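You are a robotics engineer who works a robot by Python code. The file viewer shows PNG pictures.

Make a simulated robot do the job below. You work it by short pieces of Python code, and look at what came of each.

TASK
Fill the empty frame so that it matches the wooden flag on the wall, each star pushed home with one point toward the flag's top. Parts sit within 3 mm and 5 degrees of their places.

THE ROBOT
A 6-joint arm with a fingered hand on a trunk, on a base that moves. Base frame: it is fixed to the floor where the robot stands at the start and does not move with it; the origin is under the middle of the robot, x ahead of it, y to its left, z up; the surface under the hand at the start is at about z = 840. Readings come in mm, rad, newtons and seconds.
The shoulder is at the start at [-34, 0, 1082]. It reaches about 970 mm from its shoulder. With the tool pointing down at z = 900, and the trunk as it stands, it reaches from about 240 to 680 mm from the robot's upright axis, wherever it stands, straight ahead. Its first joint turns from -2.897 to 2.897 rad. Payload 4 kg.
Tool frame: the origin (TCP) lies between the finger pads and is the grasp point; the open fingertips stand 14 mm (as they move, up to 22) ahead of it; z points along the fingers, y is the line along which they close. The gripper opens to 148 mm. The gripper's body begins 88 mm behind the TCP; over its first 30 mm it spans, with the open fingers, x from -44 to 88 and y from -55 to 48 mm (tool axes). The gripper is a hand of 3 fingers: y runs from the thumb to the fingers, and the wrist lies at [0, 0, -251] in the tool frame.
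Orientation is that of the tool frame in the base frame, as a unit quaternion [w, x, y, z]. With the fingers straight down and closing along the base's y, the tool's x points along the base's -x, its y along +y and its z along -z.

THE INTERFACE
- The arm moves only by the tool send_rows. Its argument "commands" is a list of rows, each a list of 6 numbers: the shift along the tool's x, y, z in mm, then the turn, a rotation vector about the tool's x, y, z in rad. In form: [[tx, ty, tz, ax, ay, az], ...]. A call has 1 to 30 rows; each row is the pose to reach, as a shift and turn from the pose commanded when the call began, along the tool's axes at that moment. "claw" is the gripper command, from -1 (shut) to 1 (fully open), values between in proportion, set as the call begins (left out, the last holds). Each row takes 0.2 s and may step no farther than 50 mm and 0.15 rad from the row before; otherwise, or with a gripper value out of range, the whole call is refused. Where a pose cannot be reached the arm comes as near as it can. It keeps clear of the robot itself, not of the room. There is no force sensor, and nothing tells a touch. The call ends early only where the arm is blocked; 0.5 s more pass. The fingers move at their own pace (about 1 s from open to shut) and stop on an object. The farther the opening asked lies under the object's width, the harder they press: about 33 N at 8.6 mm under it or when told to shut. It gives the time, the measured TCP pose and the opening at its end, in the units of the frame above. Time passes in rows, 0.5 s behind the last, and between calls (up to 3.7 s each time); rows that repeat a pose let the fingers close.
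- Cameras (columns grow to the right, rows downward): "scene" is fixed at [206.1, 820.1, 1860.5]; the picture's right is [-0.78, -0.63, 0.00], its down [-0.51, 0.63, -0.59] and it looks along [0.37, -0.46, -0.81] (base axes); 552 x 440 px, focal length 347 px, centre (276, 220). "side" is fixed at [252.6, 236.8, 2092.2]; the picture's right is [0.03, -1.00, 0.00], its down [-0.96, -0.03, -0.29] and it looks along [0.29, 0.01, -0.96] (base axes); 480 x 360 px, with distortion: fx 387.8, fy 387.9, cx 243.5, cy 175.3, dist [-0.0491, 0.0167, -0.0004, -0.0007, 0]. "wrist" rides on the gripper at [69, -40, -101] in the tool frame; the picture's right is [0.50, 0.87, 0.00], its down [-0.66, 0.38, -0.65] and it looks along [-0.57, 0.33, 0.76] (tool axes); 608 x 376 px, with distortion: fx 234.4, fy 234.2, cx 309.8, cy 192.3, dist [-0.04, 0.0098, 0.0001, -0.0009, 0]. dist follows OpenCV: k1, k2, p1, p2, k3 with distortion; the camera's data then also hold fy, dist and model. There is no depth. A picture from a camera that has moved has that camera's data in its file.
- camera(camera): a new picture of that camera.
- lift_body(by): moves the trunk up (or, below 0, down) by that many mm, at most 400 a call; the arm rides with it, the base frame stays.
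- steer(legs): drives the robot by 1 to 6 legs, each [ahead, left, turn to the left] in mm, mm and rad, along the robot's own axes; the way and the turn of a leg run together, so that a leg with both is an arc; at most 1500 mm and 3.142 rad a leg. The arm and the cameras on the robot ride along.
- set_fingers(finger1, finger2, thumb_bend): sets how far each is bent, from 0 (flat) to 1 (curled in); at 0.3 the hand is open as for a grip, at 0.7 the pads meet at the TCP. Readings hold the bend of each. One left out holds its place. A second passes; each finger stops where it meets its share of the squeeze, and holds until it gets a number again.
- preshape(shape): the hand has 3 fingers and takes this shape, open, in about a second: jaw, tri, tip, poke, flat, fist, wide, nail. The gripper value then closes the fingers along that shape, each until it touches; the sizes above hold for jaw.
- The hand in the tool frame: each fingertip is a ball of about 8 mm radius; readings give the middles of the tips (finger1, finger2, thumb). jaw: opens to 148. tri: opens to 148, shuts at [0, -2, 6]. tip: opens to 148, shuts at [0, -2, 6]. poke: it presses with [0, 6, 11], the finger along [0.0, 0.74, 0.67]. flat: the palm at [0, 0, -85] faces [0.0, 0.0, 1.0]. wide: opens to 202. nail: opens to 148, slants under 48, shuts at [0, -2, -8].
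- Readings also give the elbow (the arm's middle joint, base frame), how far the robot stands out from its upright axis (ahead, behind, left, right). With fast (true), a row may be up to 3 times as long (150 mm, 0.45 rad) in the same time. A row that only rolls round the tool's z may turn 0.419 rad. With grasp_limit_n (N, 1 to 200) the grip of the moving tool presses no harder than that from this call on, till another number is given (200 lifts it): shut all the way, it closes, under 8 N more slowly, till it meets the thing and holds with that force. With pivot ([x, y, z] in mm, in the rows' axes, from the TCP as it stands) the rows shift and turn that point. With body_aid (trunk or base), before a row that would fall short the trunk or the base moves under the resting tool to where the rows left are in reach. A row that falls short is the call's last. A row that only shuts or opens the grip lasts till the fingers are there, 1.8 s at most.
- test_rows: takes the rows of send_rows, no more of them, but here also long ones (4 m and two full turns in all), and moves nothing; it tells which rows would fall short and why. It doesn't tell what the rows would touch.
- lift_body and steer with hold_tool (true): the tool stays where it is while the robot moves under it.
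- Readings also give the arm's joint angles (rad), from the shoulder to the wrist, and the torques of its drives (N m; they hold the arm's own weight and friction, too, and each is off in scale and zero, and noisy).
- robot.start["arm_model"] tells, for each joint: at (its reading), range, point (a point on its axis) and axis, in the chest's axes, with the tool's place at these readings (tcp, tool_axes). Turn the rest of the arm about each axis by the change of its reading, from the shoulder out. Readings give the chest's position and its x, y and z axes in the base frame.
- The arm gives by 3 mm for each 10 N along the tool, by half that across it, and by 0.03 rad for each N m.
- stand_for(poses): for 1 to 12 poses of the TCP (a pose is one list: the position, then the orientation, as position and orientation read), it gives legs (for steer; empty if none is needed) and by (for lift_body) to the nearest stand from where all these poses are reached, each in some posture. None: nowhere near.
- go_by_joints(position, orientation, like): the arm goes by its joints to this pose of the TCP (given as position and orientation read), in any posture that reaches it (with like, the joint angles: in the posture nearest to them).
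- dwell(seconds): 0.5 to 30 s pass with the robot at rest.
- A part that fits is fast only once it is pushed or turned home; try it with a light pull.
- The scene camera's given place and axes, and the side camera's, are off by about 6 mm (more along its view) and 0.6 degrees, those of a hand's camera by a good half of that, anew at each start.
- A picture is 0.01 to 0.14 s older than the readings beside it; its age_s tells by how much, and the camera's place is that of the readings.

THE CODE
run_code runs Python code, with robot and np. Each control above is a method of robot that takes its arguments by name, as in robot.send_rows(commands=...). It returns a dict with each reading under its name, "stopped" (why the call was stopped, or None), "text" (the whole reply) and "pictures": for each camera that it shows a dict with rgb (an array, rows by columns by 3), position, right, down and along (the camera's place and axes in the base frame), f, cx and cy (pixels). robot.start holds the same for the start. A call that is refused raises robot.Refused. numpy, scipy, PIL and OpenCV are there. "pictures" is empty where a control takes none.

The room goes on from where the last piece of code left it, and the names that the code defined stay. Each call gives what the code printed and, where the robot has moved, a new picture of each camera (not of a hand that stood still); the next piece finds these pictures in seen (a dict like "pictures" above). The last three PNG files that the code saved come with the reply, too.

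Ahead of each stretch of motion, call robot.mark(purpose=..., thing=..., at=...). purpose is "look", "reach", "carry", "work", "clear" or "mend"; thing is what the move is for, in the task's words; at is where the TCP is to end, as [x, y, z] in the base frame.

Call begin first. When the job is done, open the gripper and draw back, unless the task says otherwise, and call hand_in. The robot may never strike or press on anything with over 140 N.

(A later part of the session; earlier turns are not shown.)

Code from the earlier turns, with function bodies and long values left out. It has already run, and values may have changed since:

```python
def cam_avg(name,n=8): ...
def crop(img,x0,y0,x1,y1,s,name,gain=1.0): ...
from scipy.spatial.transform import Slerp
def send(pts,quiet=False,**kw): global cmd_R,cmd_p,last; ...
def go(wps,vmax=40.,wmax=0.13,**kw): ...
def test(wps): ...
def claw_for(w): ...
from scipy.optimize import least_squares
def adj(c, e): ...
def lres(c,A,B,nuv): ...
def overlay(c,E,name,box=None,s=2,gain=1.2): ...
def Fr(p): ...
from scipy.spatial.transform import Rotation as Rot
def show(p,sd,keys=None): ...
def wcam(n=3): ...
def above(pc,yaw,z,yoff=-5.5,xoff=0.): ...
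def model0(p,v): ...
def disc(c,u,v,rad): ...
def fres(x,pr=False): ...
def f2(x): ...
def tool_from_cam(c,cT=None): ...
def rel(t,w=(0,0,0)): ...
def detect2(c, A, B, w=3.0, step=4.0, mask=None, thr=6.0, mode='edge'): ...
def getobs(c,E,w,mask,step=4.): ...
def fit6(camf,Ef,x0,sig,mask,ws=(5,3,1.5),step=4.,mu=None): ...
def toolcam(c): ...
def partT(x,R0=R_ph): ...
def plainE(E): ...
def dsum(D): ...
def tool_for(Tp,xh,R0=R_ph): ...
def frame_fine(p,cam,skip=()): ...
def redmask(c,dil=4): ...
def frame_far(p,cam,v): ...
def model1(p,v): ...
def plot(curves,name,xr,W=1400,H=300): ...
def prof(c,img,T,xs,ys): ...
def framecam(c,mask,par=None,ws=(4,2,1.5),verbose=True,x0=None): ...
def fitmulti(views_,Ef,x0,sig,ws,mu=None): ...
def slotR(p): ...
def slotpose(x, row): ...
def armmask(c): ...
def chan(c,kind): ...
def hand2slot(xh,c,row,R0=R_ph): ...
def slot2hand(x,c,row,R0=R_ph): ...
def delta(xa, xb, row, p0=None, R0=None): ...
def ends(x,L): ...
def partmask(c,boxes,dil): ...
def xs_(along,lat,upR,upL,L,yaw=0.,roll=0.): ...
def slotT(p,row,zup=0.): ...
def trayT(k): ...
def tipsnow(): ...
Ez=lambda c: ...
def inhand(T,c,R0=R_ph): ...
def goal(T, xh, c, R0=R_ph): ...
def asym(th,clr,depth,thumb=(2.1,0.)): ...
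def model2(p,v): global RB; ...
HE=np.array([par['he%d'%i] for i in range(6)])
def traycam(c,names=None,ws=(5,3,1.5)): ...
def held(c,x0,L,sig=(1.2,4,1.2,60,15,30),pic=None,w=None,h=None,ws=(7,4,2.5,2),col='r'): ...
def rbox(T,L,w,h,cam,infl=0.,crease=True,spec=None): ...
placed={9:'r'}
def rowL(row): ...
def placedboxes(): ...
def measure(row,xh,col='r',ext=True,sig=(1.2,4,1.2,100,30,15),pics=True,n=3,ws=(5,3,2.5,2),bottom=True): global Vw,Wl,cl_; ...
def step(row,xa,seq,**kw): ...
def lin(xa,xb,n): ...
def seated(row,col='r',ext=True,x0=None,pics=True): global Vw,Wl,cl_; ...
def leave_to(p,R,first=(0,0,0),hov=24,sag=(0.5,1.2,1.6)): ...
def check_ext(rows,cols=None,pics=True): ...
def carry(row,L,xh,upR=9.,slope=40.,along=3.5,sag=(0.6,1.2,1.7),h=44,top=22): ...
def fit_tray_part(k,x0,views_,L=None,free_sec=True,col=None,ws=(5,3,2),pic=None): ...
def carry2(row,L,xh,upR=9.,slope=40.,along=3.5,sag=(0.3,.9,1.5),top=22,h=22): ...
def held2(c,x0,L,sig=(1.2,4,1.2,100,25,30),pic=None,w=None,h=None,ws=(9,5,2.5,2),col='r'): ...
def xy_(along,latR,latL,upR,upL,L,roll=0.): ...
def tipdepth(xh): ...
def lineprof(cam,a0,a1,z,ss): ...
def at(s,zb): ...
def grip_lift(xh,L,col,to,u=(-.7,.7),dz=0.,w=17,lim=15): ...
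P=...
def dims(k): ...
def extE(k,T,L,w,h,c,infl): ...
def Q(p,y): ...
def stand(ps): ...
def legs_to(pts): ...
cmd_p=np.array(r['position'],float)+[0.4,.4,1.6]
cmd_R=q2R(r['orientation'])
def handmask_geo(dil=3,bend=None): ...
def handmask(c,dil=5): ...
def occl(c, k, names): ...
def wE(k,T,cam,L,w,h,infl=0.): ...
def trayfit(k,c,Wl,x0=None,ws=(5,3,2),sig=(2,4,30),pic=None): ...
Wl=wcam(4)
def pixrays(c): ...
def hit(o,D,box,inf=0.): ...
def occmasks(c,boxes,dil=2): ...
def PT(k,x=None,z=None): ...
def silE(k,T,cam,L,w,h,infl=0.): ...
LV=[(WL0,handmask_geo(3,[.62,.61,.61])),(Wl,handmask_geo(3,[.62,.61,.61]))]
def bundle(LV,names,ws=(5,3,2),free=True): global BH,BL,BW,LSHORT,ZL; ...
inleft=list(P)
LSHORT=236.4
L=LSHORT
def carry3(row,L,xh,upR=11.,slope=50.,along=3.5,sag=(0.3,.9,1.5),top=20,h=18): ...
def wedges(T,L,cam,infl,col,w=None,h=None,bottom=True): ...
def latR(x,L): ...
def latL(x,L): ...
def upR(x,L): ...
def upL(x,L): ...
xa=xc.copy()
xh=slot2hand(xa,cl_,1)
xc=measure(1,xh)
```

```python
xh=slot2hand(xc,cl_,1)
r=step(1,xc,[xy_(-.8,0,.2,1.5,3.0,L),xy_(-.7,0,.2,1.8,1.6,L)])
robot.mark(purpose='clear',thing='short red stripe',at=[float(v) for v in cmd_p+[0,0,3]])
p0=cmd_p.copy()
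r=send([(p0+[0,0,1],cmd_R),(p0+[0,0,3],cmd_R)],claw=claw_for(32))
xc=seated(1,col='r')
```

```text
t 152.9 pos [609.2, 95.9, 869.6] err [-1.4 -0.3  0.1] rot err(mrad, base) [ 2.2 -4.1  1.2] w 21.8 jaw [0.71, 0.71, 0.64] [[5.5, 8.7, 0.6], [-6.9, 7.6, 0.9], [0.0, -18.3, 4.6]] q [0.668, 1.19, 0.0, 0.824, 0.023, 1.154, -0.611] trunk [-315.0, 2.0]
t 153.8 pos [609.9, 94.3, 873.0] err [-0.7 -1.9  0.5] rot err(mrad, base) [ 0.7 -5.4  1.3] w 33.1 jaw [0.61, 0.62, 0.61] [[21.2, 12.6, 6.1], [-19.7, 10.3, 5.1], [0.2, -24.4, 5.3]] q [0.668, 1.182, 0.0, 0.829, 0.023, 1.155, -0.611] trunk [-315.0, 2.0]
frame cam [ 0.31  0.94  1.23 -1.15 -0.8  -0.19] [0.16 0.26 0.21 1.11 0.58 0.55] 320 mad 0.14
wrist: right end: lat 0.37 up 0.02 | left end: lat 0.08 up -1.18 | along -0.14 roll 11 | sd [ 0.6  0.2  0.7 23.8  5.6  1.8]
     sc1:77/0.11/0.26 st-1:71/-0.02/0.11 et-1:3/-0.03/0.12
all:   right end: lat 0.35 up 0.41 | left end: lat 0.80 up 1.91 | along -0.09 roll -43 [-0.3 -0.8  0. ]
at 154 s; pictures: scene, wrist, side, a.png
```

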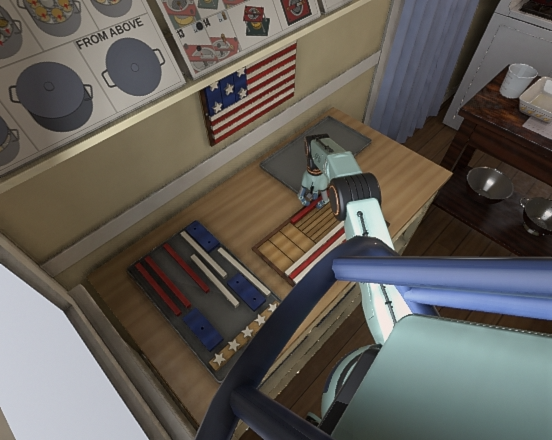

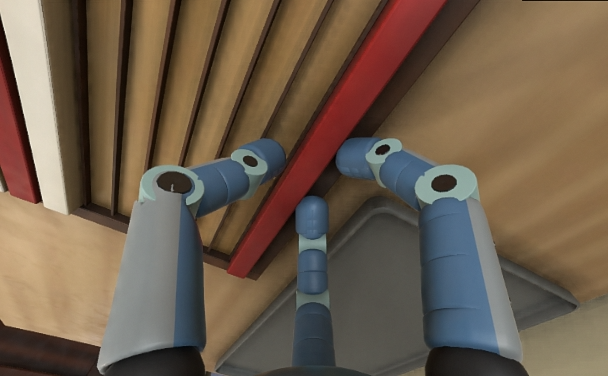

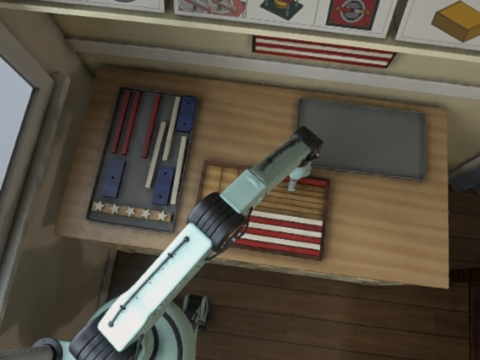

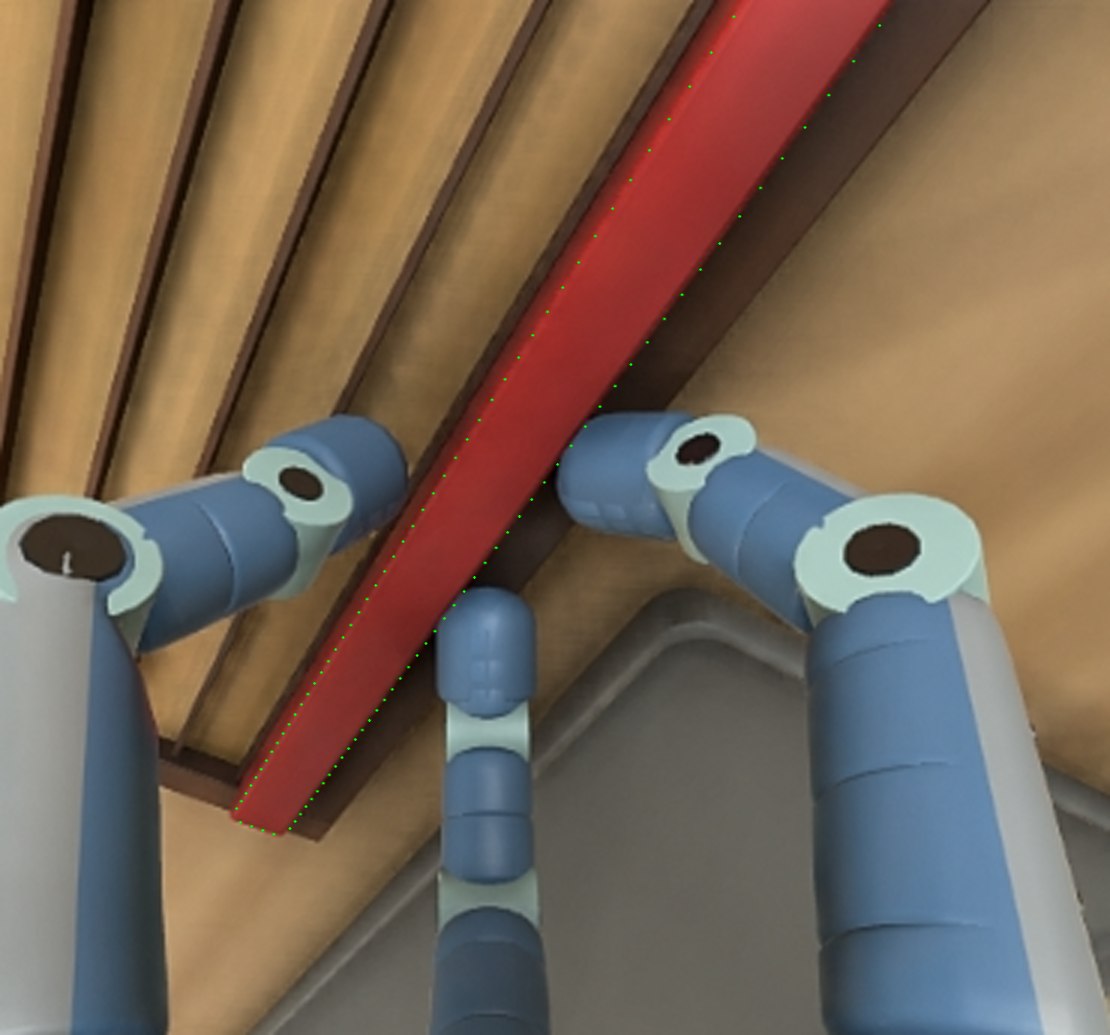

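```python
placed[1]='r'
def leave3(p,R,hov=13,sag=(0.7,.8,1.5),up=20,hi=40):
    p0=cmd_p.copy(); u=p-p0; u[2]=0; u/=np.linalg.norm(u); p=p+np.array(sag); sl=Slerp([0,1],Rot.from_matrix([cmd_R,R])); Rt=lambda t:sl(t).as_matrix()
    return [(p0+[0,0,up*.35],cmd_R,8),(p0+u*2+[0,0,up],cmd_R,15),(p0+u*26+[0,0,hi],Rt(.05),32),(p-u*36+[0,0,hov+22],Rt(.95),42),(p-u*5+[0,0,hov+5],R,37),(p+[0,0,hov],R,9)]
def leftcam(k,ws=(5,3,2),moved=None,pic=None,n=4):
    # camera pose from the parts that lie still; part k is free
    global Wl
    Wl=wcam(n); c0=adj(Wl,HE); hm=handmask(Wl,1); q0=np.array(P[k] if moved is None else moved,float)
    x=np.r_[np.zeros(6),q0]; mu=x.copy(); sig=np.r_[.8,.8,.8,2.5,2.5,2.5,(.5,.5,2) if moved is None else (1.5,5,40)]
    B=lambda x:{j:(PT(j,x[6:] if j==k else None),)+dims(j) for j in inleft}
    Es=lambda x,c:{j:silE(j,b[0],c['position'],*b[1:]) for j,b in B(x).items()}
    for w in ws:
        c=adj(c0,x[:6]); om=occmasks(c,B(x)); E=Es(x,c); O={j:getobs(c,E[j],w if (j==k or moved is None) else min(w,5),hm|om[j],5) for j in inleft}
        def res(x,det=False):
            c=adj(c0,x[:6]); E=Es(x,c); out=[]; DD={}
            for j in inleft:
                for a,nn in O[j].items():
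                    v=lres(c,E[j][a][0],E[j][a][1],nn) if a in E[j] else np.zeros(len(nn)); DD[(j,a)]=v
                    s=v/max(.25,w/6); out.append(min(1,np.sqrt((8 if a[0]=='s' else 3)/len(v)))*np.sign(s)*np.sqrt(2*np.log1p(s*s/2)))
            return DD if det else np.r_[np.concatenate(out),(x-mu)/sig]
        so=least_squares(res,x,x_scale=np.minimum(sig,5),max_nfev=15); x=so.x
    c=adj(c0,x[:6]); DD=res(x,True); sd=np.sqrt(np.diag(np.linalg.inv(so.jac.T@so.jac)))
    print('cam',x[:6].round(1),k,x[6:].round(1),'(was',np.round(P[k],1),')',' '.join('%s%s:%.1f'%(j,a,np.median(v)) for (j,a),v in DD.items() if j==k or abs(np.median(v))>.5))
    P[k]=list(x[6:]); xh=inhand(PT(k),c); print('in hand',xh.round(1))
    if pic: overlay(c,{j+a:e[:2] for j,E in Es(x,c).items() for a,e in E.items()},pic,gain=2)
    return c,xh
GX=[0,-6.2,2.0,0,0,0]
p,R=tool_for(PT('Rd'),GX)
robot.mark(purpose='reach',thing='short red stripe',at=[float(v) for v in p])
wps=leave3(p,R); test(wps); r=go(wps)
c,xh=leftcam('Rd')
p,R=goal(PT('Rd'),GX,c)
r=go([(p+[0,0,6],R,8),(p+[0,0,1.5],R,5),(p,R,4)])
c,xh=leftcam('Rd',pic='a.png')
```

```text
every row is in reach
t 157.4 pos [783.4, 580.9, 876.2] err [-2.4 -2.  -0.9] rot err(mrad, base) [ 0.2  4.  -2.2] w 31.6 jaw [0.61, 0.61, 0.62] [[21.2, 12.6, 6.1], [-20.3, 12.0, 5.6], [-0.1, -23.9, 5.9]] q [-0.11, 1.108, 0.0, 0.942, -0.009, 1.023, -1.391] trunk [-315.0, 2.0]
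cam [ 0.2 -0.5  0.3  1.8 -1.4  1.7] Rd [ 784.3  575.7 -116.5] (was [ 784.3  576.  -113.9] ) Rdsb1:-0.1 Rdst-1:0.1 Rdet-1:-0.0 B3sb-1:-1.4 B3et-1:-1.8
in hand [ 0.1 -4.4 15.5 -1.7 -4.7  0.9]
t 158.3 pos [785.5, 583.3, 864.7] err [-0.3 -1.4  1.1] rot err(mrad, base) [-1.5 -1.2  0.7] w 31.6 jaw [0.61, 0.61, 0.62] [[21.2, 12.6, 6.1], [-20.3, 12.0, 5.6], [-0.1, -23.9, 5.9]] q [-0.113, 1.124, 0.0, 0.946, -0.01, 0.993, -1.388] trunk [-315.0, 2.0]
cam [-0.4  0.8 -0.4  1.1 -1.3 -1.1] Rd [ 784.7  575.7 -117.4] (was [ 784.3  575.7 -116.5] ) Rdsb1:-0.2 Rdst-1:0.2 Rdet-1:-0.1 B3sb-1:1.5 B3et-1:-1.6
in hand [ 0.2 -6.7  3.3 -2.3  5.6 -0. ]
at 158 s; pictures: scene, wrist, side, a.png
```

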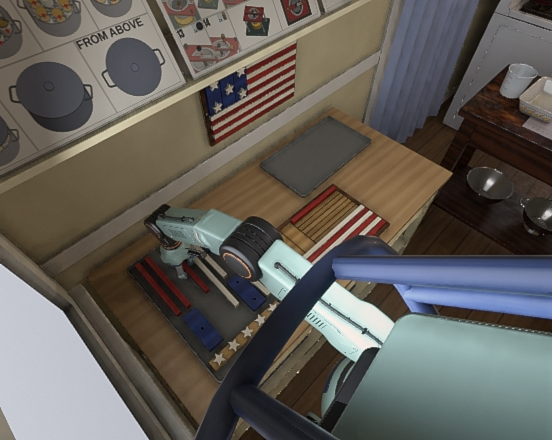

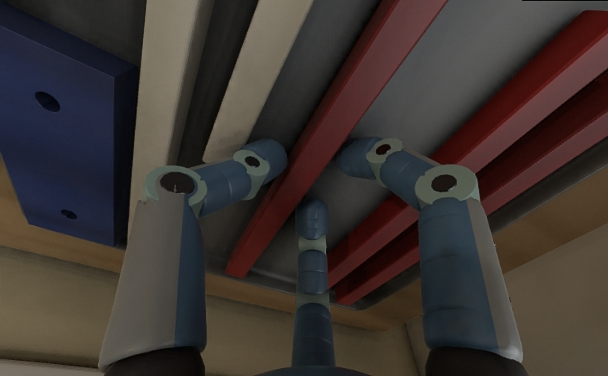

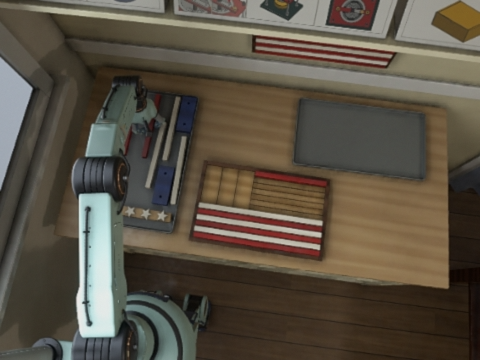

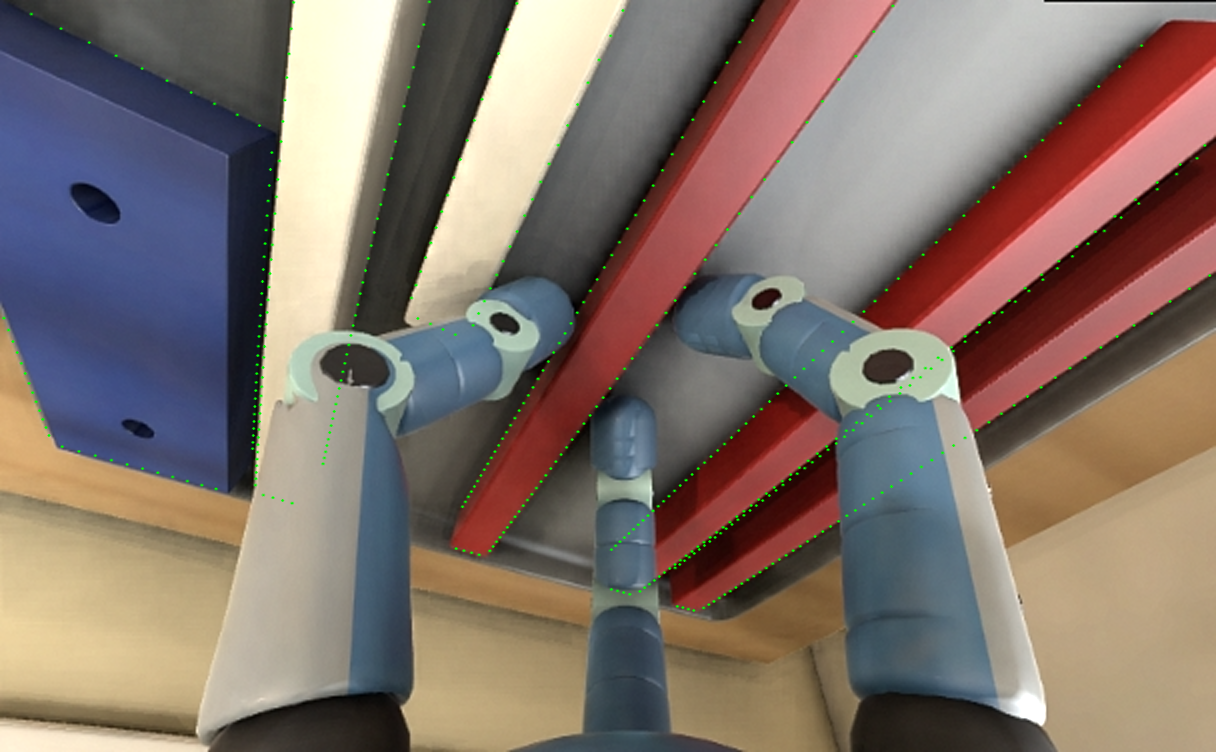

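```python
LV.append((Wl,handmask_geo(3)))
pto=tool_for(slotpose(np.zeros(6),3),[0,-5.5,2,-80,0,0])[0]
xh,ok=grip_lift(xh,LSHORT,'r',('short red stripe',pto),u=(-.8,-.5),dz=-.8); print(ok)
if ok and xh[2]<3.5:
    inleft.remove('Rd')
    r=go(carry3(3,L,xh,upR=9.5,top=26))
    xc=measure(3,xh,col='r'); print(tipdepth(slot2hand(xc,cl_,3)))
```

```text
t 159.6 pos [783.4, 583.5, 862.3] err [-2.4 -1.2 -0.5] rot err(mrad, base) [-1.5 -1.2  0.7] w 21.3 jaw [0.7, 0.71, 0.64] [[6.9, 9.1, 1.5], [-6.1, 8.7, 1.4], [-0.2, -17.9, 6.3]] q [-0.113, 1.126, 0.0, 0.946, -0.01, 0.991, -1.388] trunk [-315.0, 2.0]
t 160.7 pos [780.8, 582.4, 888.8] err [-1.   0.2 -2. ] rot err(mrad, base) [ 0.5 -1.3  0.7] w 21.3 jaw [0.71, 0.71, 0.64] [[6.9, 9.1, 1.5], [-6.1, 8.7, 1.4], [-0.2, -17.9, 6.3]] q [-0.112, 1.066, 0.0, 0.988, -0.009, 1.011, -1.389] trunk [-315.0, 2.0]
in hand [  0.1  -4.8   0.8 -97.5  -3.6  -3.3   0.1] sb1:65/-0.00/0.09 sc1:73/-0.23/0.74 st-1:66/0.03/0.08 et-1:3/-0.00/0.10
True
t 164.4 pos [570.2, 102.0, 882.8] err [-3.  -0.7 -0.9] rot err(mrad, base) [ 2.5 -3.5 -1.8] w 21.1 jaw [0.71, 0.71, 0.64] [[6.8, 7.7, 2.3], [-5.6, 8.1, 2.5], [0.4, -18.4, 5.8]] q [0.705, 1.075, 0.0, 1.03, 0.042, 1.093, -0.653] trunk [-315.0, 2.0]
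frame cam [-0.53 -0.14 -0.15 -2.12  3.27  0.68] [0.29 0.46 0.33 1.75 0.88 0.84] 202 mad 0.12
wrist: right end: lat 1.04 up 9.32 | left end: lat 1.72 up 21.34 | along 2.52 roll 28 | sd [1.1 0.2 0.6 9.  5.2 1.5] | hand [ -0.2  -5.5   1.6 -64.6  -6.3  -7.5]
     sb1:63/-0.00/0.07 sc1:71/0.14/0.16 st-1:67/-0.03/0.11 et-1:3/-0.04/0.17
all:   right end: lat 0.97 up 10.34 | left end: lat 2.30 up 23.61 | along 3.91 roll 28 [-0.2 -1.2 -0.6]
[[  6.  -11.8  -2.5]
 [ -7.1 -11.4  -1.9]
 [ -0.3  15.6  -4.1]]
at 164 s; pictures: scene, wrist, side, b.png, a.png
```

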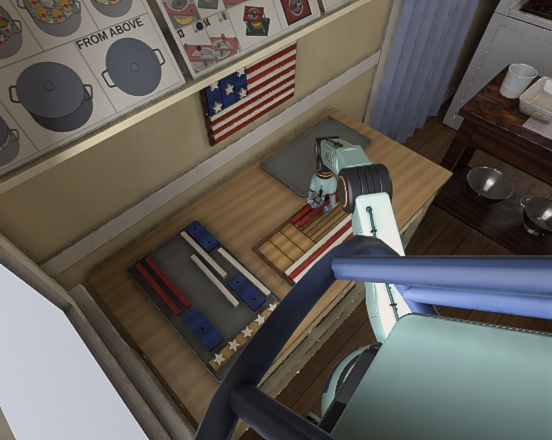

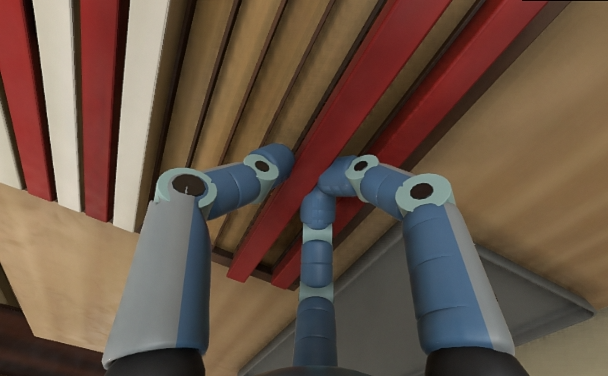

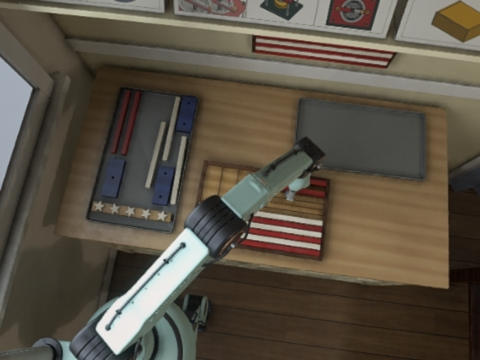

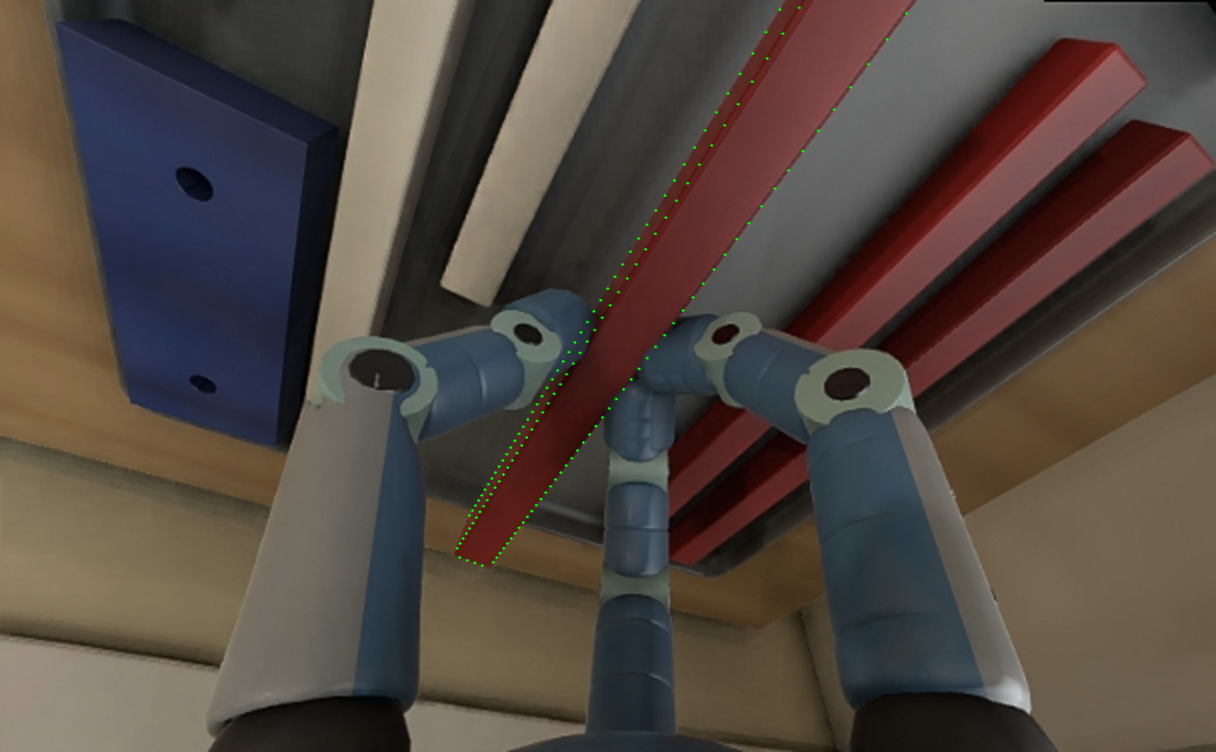

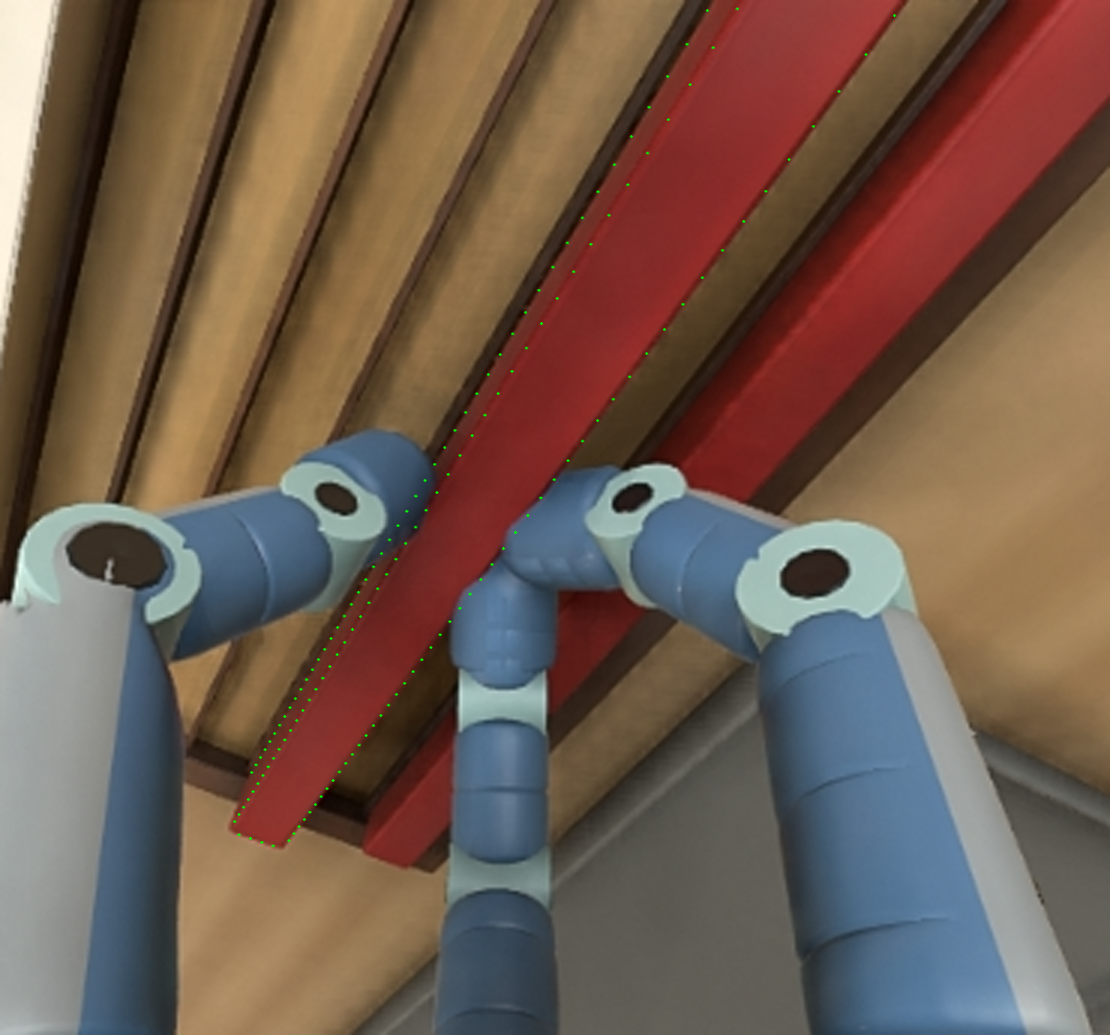

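```python
def dip(row,L,col,xc,xh,rise,tol=.6,lat0=.1,along=2.8):
    # correct while lowering to just over the ribs; enter if in line
    xh=slot2hand(xc,cl_,row)
    r=step(row,xc,[xy_(along,lat0,lat0,(upR(xc,L)+5)/2,(upR(xc,L)+5)/2+rise,L,xc[3]/2),xy_(along,lat0,lat0,5,5+rise,L)])
    xc=measure(row,xh,col=col,ext=False,pics=False); xh=slot2hand(xc,cl_,row)
    e=latR(xc,L)-lat0
    seq=[xy_(along,lat0,lat0,4.6,4.6+rise,L)] if abs(e)>tol else []
    r=step(row,xc,seq+[xy_(along-.3,lat0,lat0,2.8,2.8+rise,L),xy_(along-.6,lat0,lat0,.9,.9+rise,L)])
    xc=measure(row,xh,col=col,pics=False); return xc,slot2hand(xc,cl_,row)
xc,xh=dip(3,L,'r',xc,xh,11)
```

```text
t 165.3 pos [571.8, 101.6, 878.8] err [-2.6 -1.2 -0.2] rot err(mrad, base) [-0.8  5.7  3.1] w 21.2 jaw [0.71, 0.71, 0.64] [[6.8, 6.6, 1.9], [-6.1, 6.9, 2.0], [0.4, -18.4, 5.8]] q [0.707, 1.068, 0.0, 1.059, 0.049, 1.049, -0.658] trunk [-315.0, 2.0]
frame cam [-0.61  0.02 -0.27 -2.24  0.62  1.2 ] [0.26 0.42 0.31 1.64 0.83 0.83] 200 mad 0.13
wrist: right end: lat -0.72 up 5.84 | left end: lat 0.19 up 14.79 | along 1.96 roll 4 | sd [1.1 0.2 0.6 9.1 5.2 1.5] | hand [ -0.4  -5.6   1.9 -65.7 -10.1  -7.6]
     sb1:63/-0.00/0.06 sc1:69/0.05/0.17 st-1:66/-0.01/0.07 et-1:3/-0.07/0.12
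t 166.2 pos [572.3, 101.6, 874.9] err [-1.8 -1.5 -0.3] rot err(mrad, base) [-4.3 -0.7 -3.5] w 20.9 jaw [0.71, 0.71, 0.64] [[6.8, 6.6, 1.9], [-6.1, 6.9, 2.0], [0.4, -18.4, 5.8]] q [0.71, 1.07, 0.0, 1.066, 0.059, 1.037, -0.66] trunk [-315.0, 2.0]
frame cam [-1.31  0.38  0.53 -3.31  3.31  1.35] [0.28 0.46 0.34 1.63 0.92 0.82] 185 mad 0.13
wrist: right end: lat 0.99 up 3.10 | left end: lat 0.55 up 10.34 | along 1.86 roll 0 | sd [1.1 0.2 0.6 9.1 5.2 1.6] | hand [ -0.8  -5.5   2.  -62.1 -21.9  -9.7]
     sb1:63/-0.01/0.07 sc1:70/0.07/0.14 st-1:67/-0.02/0.09 et-1:4/-0.03/0.02
all:   right end: lat 0.98 up 3.99 | left end: lat 1.10 up 12.42 | along 3.12 roll 2 [-0.2 -0.2 -0.5]
at 166 s; pictures: scene, wrist, side
```

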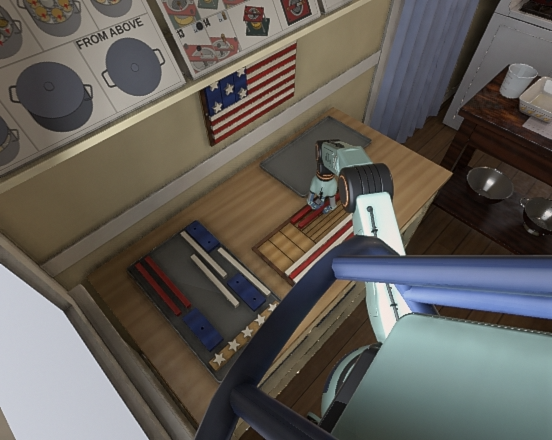

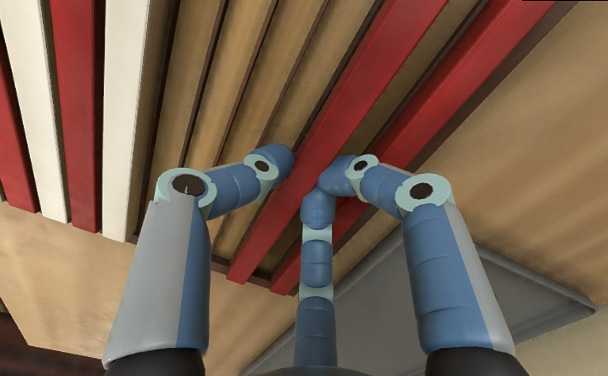

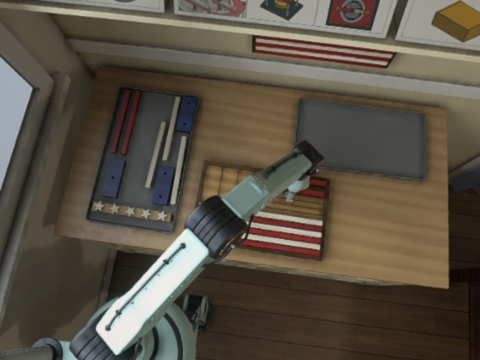

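```python
def click(row,L,col,xc,xh,rise,lat0=.1,along=1.8):
    e=latR(xc,L)-lat0; t=lat0-.15*np.sign(e); xa=xc.copy(); xa[0]=along+.6
    r=step(row,xa,[xy_(along+.3,t,lat0,2.8,2+rise,L),xy_(along,t,lat0,.7,.7+rise,L)])
    xc=measure(row,xh,col=col,pics=False); return xc,slot2hand(xc,cl_,row)
xc,xh=click(3,L,'r',xc,xh,10)
```

```text
t 166.8 pos [573.6, 101.1, 874.1] err [-1.1 -1.3 -0.1] rot err(mrad, base) [-3.1  1.6 -6.3] w 20.9 jaw [0.71, 0.71, 0.64] [[6.8, 6.6, 1.9], [-6.1, 6.9, 2.0], [0.4, -18.4, 5.8]] q [0.712, 1.084, 0.0, 1.04, 0.07, 1.058, -0.668] trunk [-315.0, 2.0]
frame cam [-0.56 -0.22  0.7  -2.63  0.68  0.85] [0.28 0.49 0.34 1.55 0.78 0.79] 204 mad 0.13
wrist: right end: lat -0.10 up -0.45 | left end: lat -2.35 up 11.79 | along 1.02 roll 2 | sd [1.1 0.2 0.6 9.  5.2 1.6] | hand [ -1.1  -5.5   2.  -61.6 -13.5  -1.9]
     sb1:63/-0.01/0.10 sc1:72/0.05/0.12 st-1:67/-0.02/0.10 et-1:3/-0.08/0.13
all:   right end: lat -0.17 up 0.36 | left end: lat -1.63 up 14.48 | along 2.01 roll 2 [-0.2 -1.  -0.5]
at 167 s; pictures: scene, wrist, side
```

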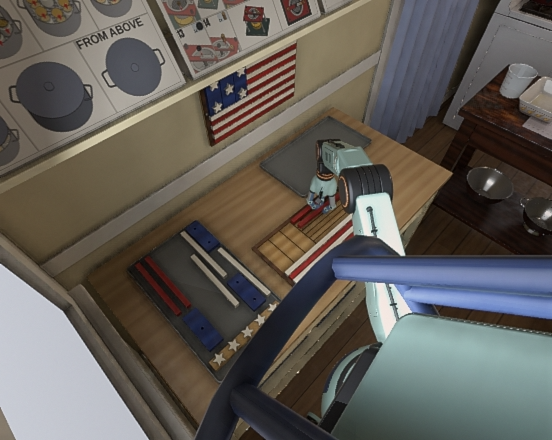

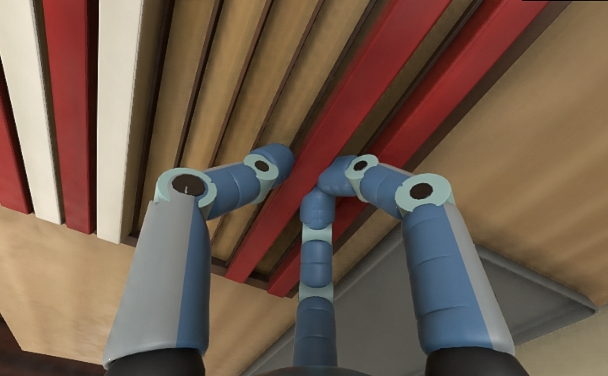

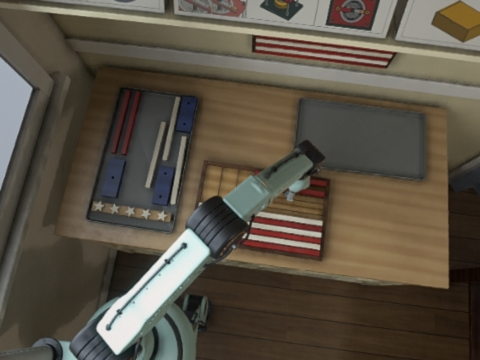

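```python
xa=xc.copy(); xa[0]=1.5; xh=slot2hand(xa,cl_,3)
r=step(3,xa,[xy_(0,.1,-.6,.5,11,L),xy_(-1.0,.1,0,.6,8.5,L),xy_(-.9,.1,0,.6,5.5,L),xy_(-.8,.1,0,.7,3,L),xy_(-.7,.1,0,.8,1,L)])
xc=measure(3,xh,pics=False)
```

```text
t 168.1 pos [572.4, 99.1, 869.1] err [-0.8 -1.4 -0.2] rot err(mrad, base) [ 1.3 -1.5 -5.3] w 20.5 jaw [0.71, 0.71, 0.64] [[6.8, 6.6, 1.9], [-6.1, 6.9, 2.0], [0.4, -18.4, 5.8]] q [0.703, 1.068, 0.0, 1.089, 0.033, 0.991, -0.648] trunk [-315.0, 2.0]
frame cam [-0.74 -1.06  0.96 -1.1   2.81  1.22] [0.26 0.41 0.32 1.49 0.76 0.73] 191 mad 0.13
wrist: right end: lat 0.00 up -1.30 | left end: lat 0.40 up 2.25 | along -1.82 roll -8 | sd [1.1 0.2 0.6 9.1 5.4 1.8] | hand [ -1.3  -5.5   2.  -65.2  -5.9  -4.9]
     sb1:61/0.03/0.16 sc1:72/0.08/0.17 st-1:67/-0.08/0.14 et-1:3/-0.05/0.04
all:   right end: lat -0.02 up -0.09 | left end: lat 1.15 up 4.77 | along 0.09 roll -10 [-0.2 -0.5 -0.9]
at 168 s; pictures: scene, wrist, side
```

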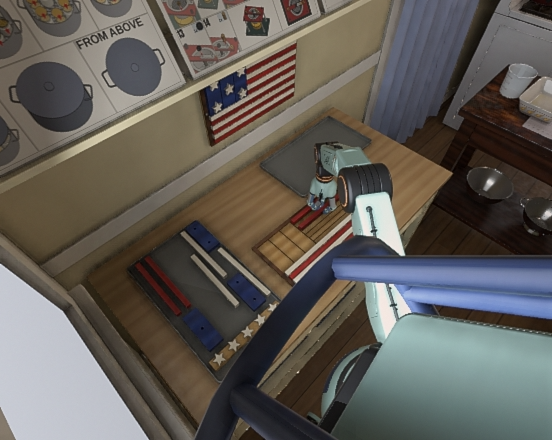

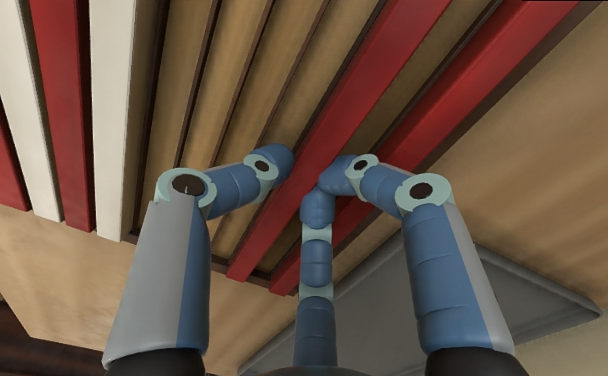

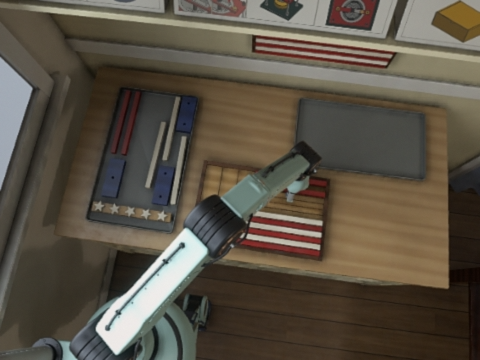

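```python
xa=xc.copy(); xa[0]=0; xa[2]+=1.2; xh=slot2hand(xa,cl_,3)
r=step(3,xa,[xy_(-.9,0,.1,.2,2.8,L),xy_(-1.0,0,.1,.5,1.2,L)])
xc=measure(3,xh,pics=False)
```

```text
t 168.6 pos [572.3, 98.6, 868.6] err [-0.9 -0.9  0.2] rot err(mrad, base) [ 5.6 -3.4 -3.8] w 20.6 jaw [0.71, 0.71, 0.64] [[6.8, 6.6, 1.9], [-6.1, 6.9, 2.0], [0.4, -18.4, 5.8]] q [0.7, 1.07, 0.0, 1.084, 0.017, 0.995, -0.634] trunk [-315.0, 2.0]
frame cam [-0.17 -1.09  0.18 -0.94  3.78  2.33] [0.27 0.43 0.34 1.54 0.8  0.75] 190 mad 0.16
wrist: right end: lat 0.20 up -0.74 | left end: lat 0.33 up 1.89 | along -1.05 roll -7 | sd [1.1 0.2 0.6 9.1 5.4 1.7] | hand [ -0.1  -5.6   1.6 -72.7  -0.8  -4.5]
     sb1:62/0.01/0.17 sc1:70/0.13/0.18 st-1:67/-0.07/0.16 et-1:3/-0.05/0.02
all:   right end: lat 0.07 up 0.10 | left end: lat 1.20 up 4.88 | along 0.18 roll -10 [-0.2 -0.7 -0.7]
at 169 s; pictures: scene, wrist, side
```

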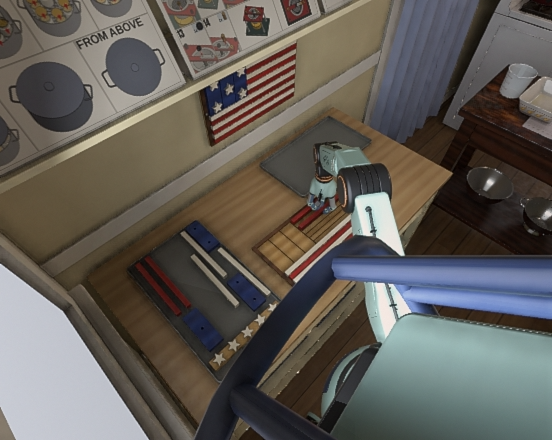

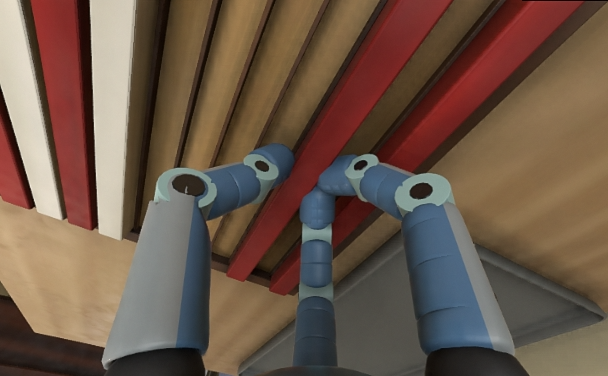

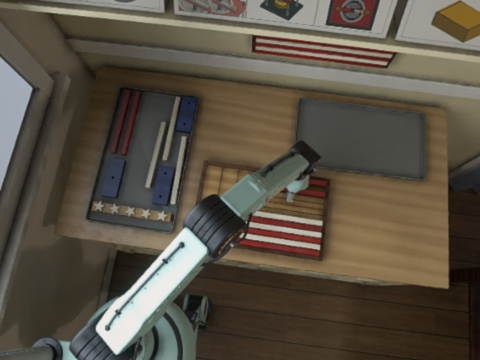

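```python
robot.mark(purpose='clear',thing='short red stripe',at=[float(v) for v in cmd_p+[0,0,3]])
p0=cmd_p.copy()
r=send([(p0+[0,0,1],cmd_R),(p0+[0,0,3],cmd_R)],claw=claw_for(32))
xc=seated(3,col='r')
C=cam_avg('scene',10); crop(C['rgb'],275,185,345,250,14,'b.png',1.5)
```

```text
t 169.4 pos [571.1, 99.2, 870.3] err [-2.1 -0.3 -1.1] rot err(mrad, base) [ 4.3 -1.9 -3.8] w 31.3 jaw [0.68, 0.68, 0.61] [[12.0, 10.1, 1.1], [-10.7, 10.1, 2.5], [0.3, -23.7, 4.2]] q [0.7, 1.066, 0.0, 1.086, 0.016, 0.998, -0.634] trunk [-315.0, 2.0]
frame cam [-1.28 -0.25  0.37 -1.13  1.34 -0.41] [0.25 0.4  0.32 1.44 0.75 0.63] 196 mad 0.13
wrist: right end: lat 0.08 up -0.16 | left end: lat -0.20 up -1.91 | along -0.12 roll 12 | sd [ 0.6  0.2  0.7 23.7  5.4  1.8]
     sc1:77/0.12/0.18 st-1:68/-0.03/0.10 et-1:3/-0.09/0.00
all:   right end: lat -0.02 up 0.26 | left end: lat 0.24 up -0.39 | along 0.15 roll -64 [-0.3 -0.6 -0.4]
at 170 s; pictures: scene, wrist, side, a.png, b.png
```

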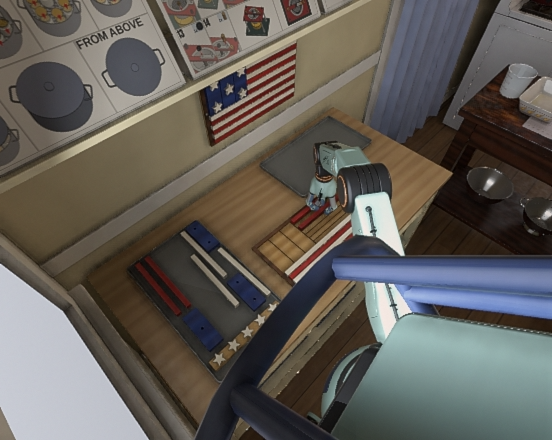

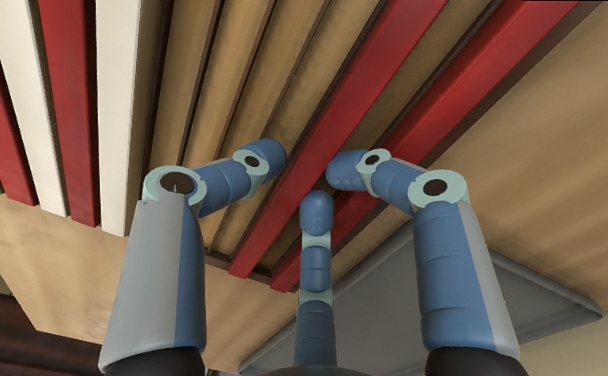

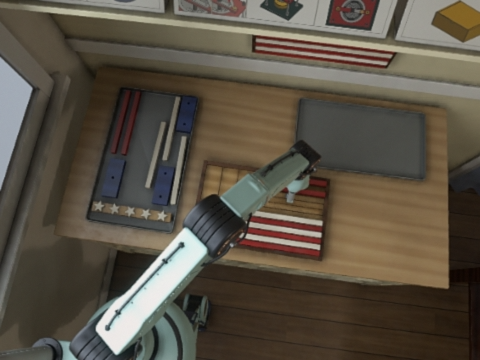

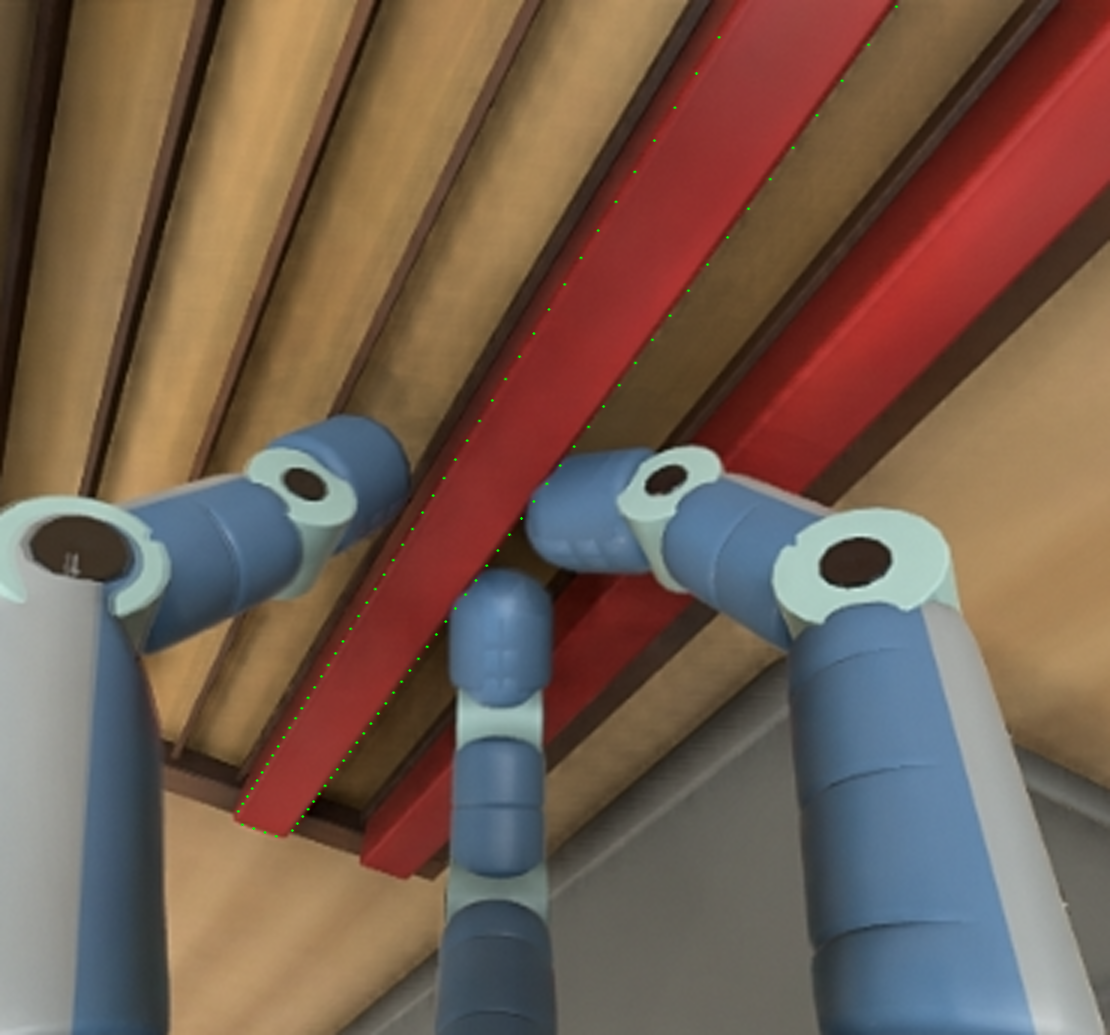

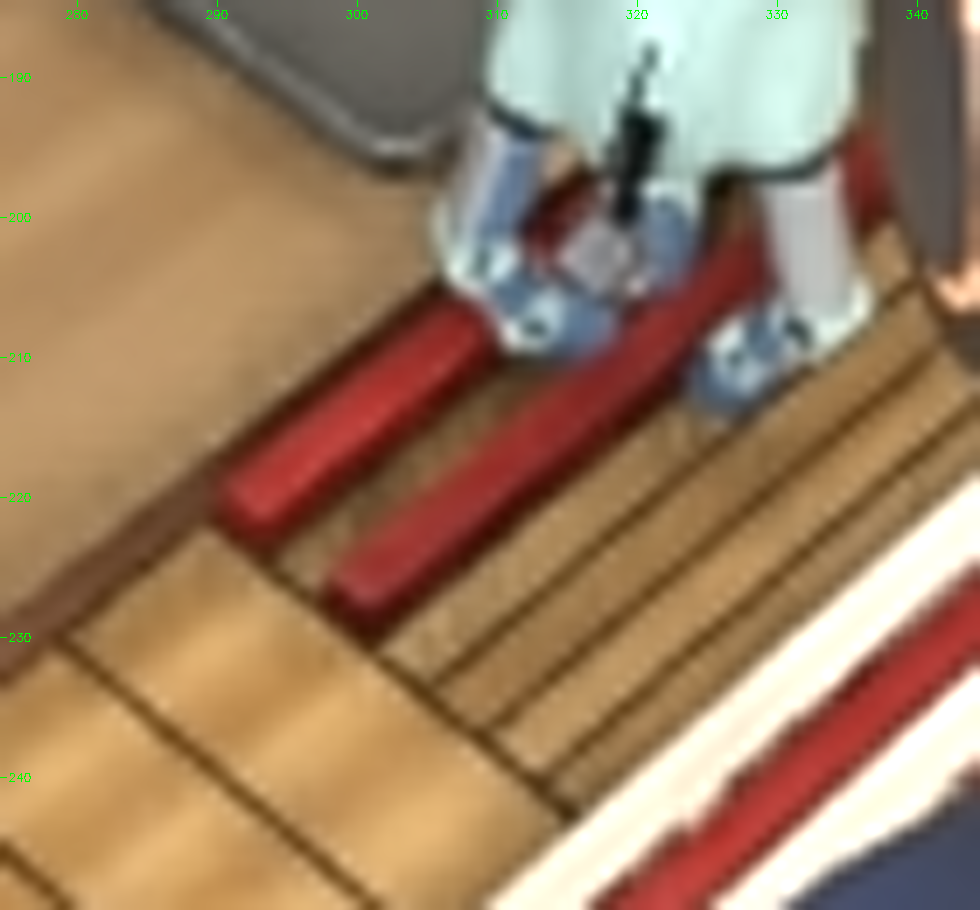

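```python
placed[3]='r'
p,R=tool_for(PT('Rb'),[0,-4,6,0,0,0])
robot.mark(purpose='reach',thing='short red stripe',at=[float(v) for v in p+[0,-4,-4]])
wps=leave3(p,R,hov=10,sag=(1.8,1.3,1)); test(wps); r=go(wps)
c,xh=leftcam('Rb')
p,R=goal(PT('Rb'),[0,-3.8,9,0,0,0],c); yv=R[:,1]
r=send([(p+[0,0,3],R),(p,R),(p-yv*2.5+[0,0,-2],R),(p-yv*4.5+[0,0,-4.8],R),(p-yv*4.3+[0,0,-7.3],R)])
c,xh=leftcam('Rb',moved=np.array(P['Rb'])+[-.5,-4,0],pic='a.png')
```

```text
every row is in reach
t 173.6 pos [792.7, 651.1, 875.2] err [-2.2 -1.5 -2.4] rot err(mrad, base) [-4.   0.2  0.8] w 31.2 jaw [0.61, 0.62, 0.62] [[21.2, 11.5, 6.5], [-21.0, 12.3, 5.6], [-0.1, -24.4, 6.5]] q [-0.213, 1.175, 0.0, 0.801, -0.023, 1.096, -1.281] trunk [-315.0, 2.0]
cam [-0.1 -0.7 -1.5  2.5 -1.2 -0.3] Rb [ 792.7  647.3 -117.2] (was [ 792.6  647.3 -116.9] ) Rbsb1:-0.1 Rbst-1:0.0 Rbet-1:-0.0
in hand [ 1.6 -3.3 15.6 -5.2 -0.9 -1. ]
t 174.9 pos [792.4, 647.8, 861.5] err [-0.4 -1.2 -2.2] rot err(mrad, base) [-1.2 -0.7 -2.2] w 31.2 jaw [0.61, 0.62, 0.62] [[21.2, 11.5, 6.5], [-21.0, 12.3, 5.6], [-0.1, -24.4, 6.5]] q [-0.204, 1.189, 0.0, 0.813, -0.012, 1.066, -1.295] trunk [-315.0, 2.0]
cam [ 0.9 -0.6 -0.8  1.4 -1.1  0.1] Rb [ 792.3  643.1 -123.4] (was [ 792.7  647.3 -117.2] ) Rbsb1:-0.0 Rbst-1:0.1 Rbet-1:0.0
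in hand [ 0.8 -3.6  1.5  4.1 -0.8  5.8]
at 175 s; pictures: scene, wrist, side, a.png
```

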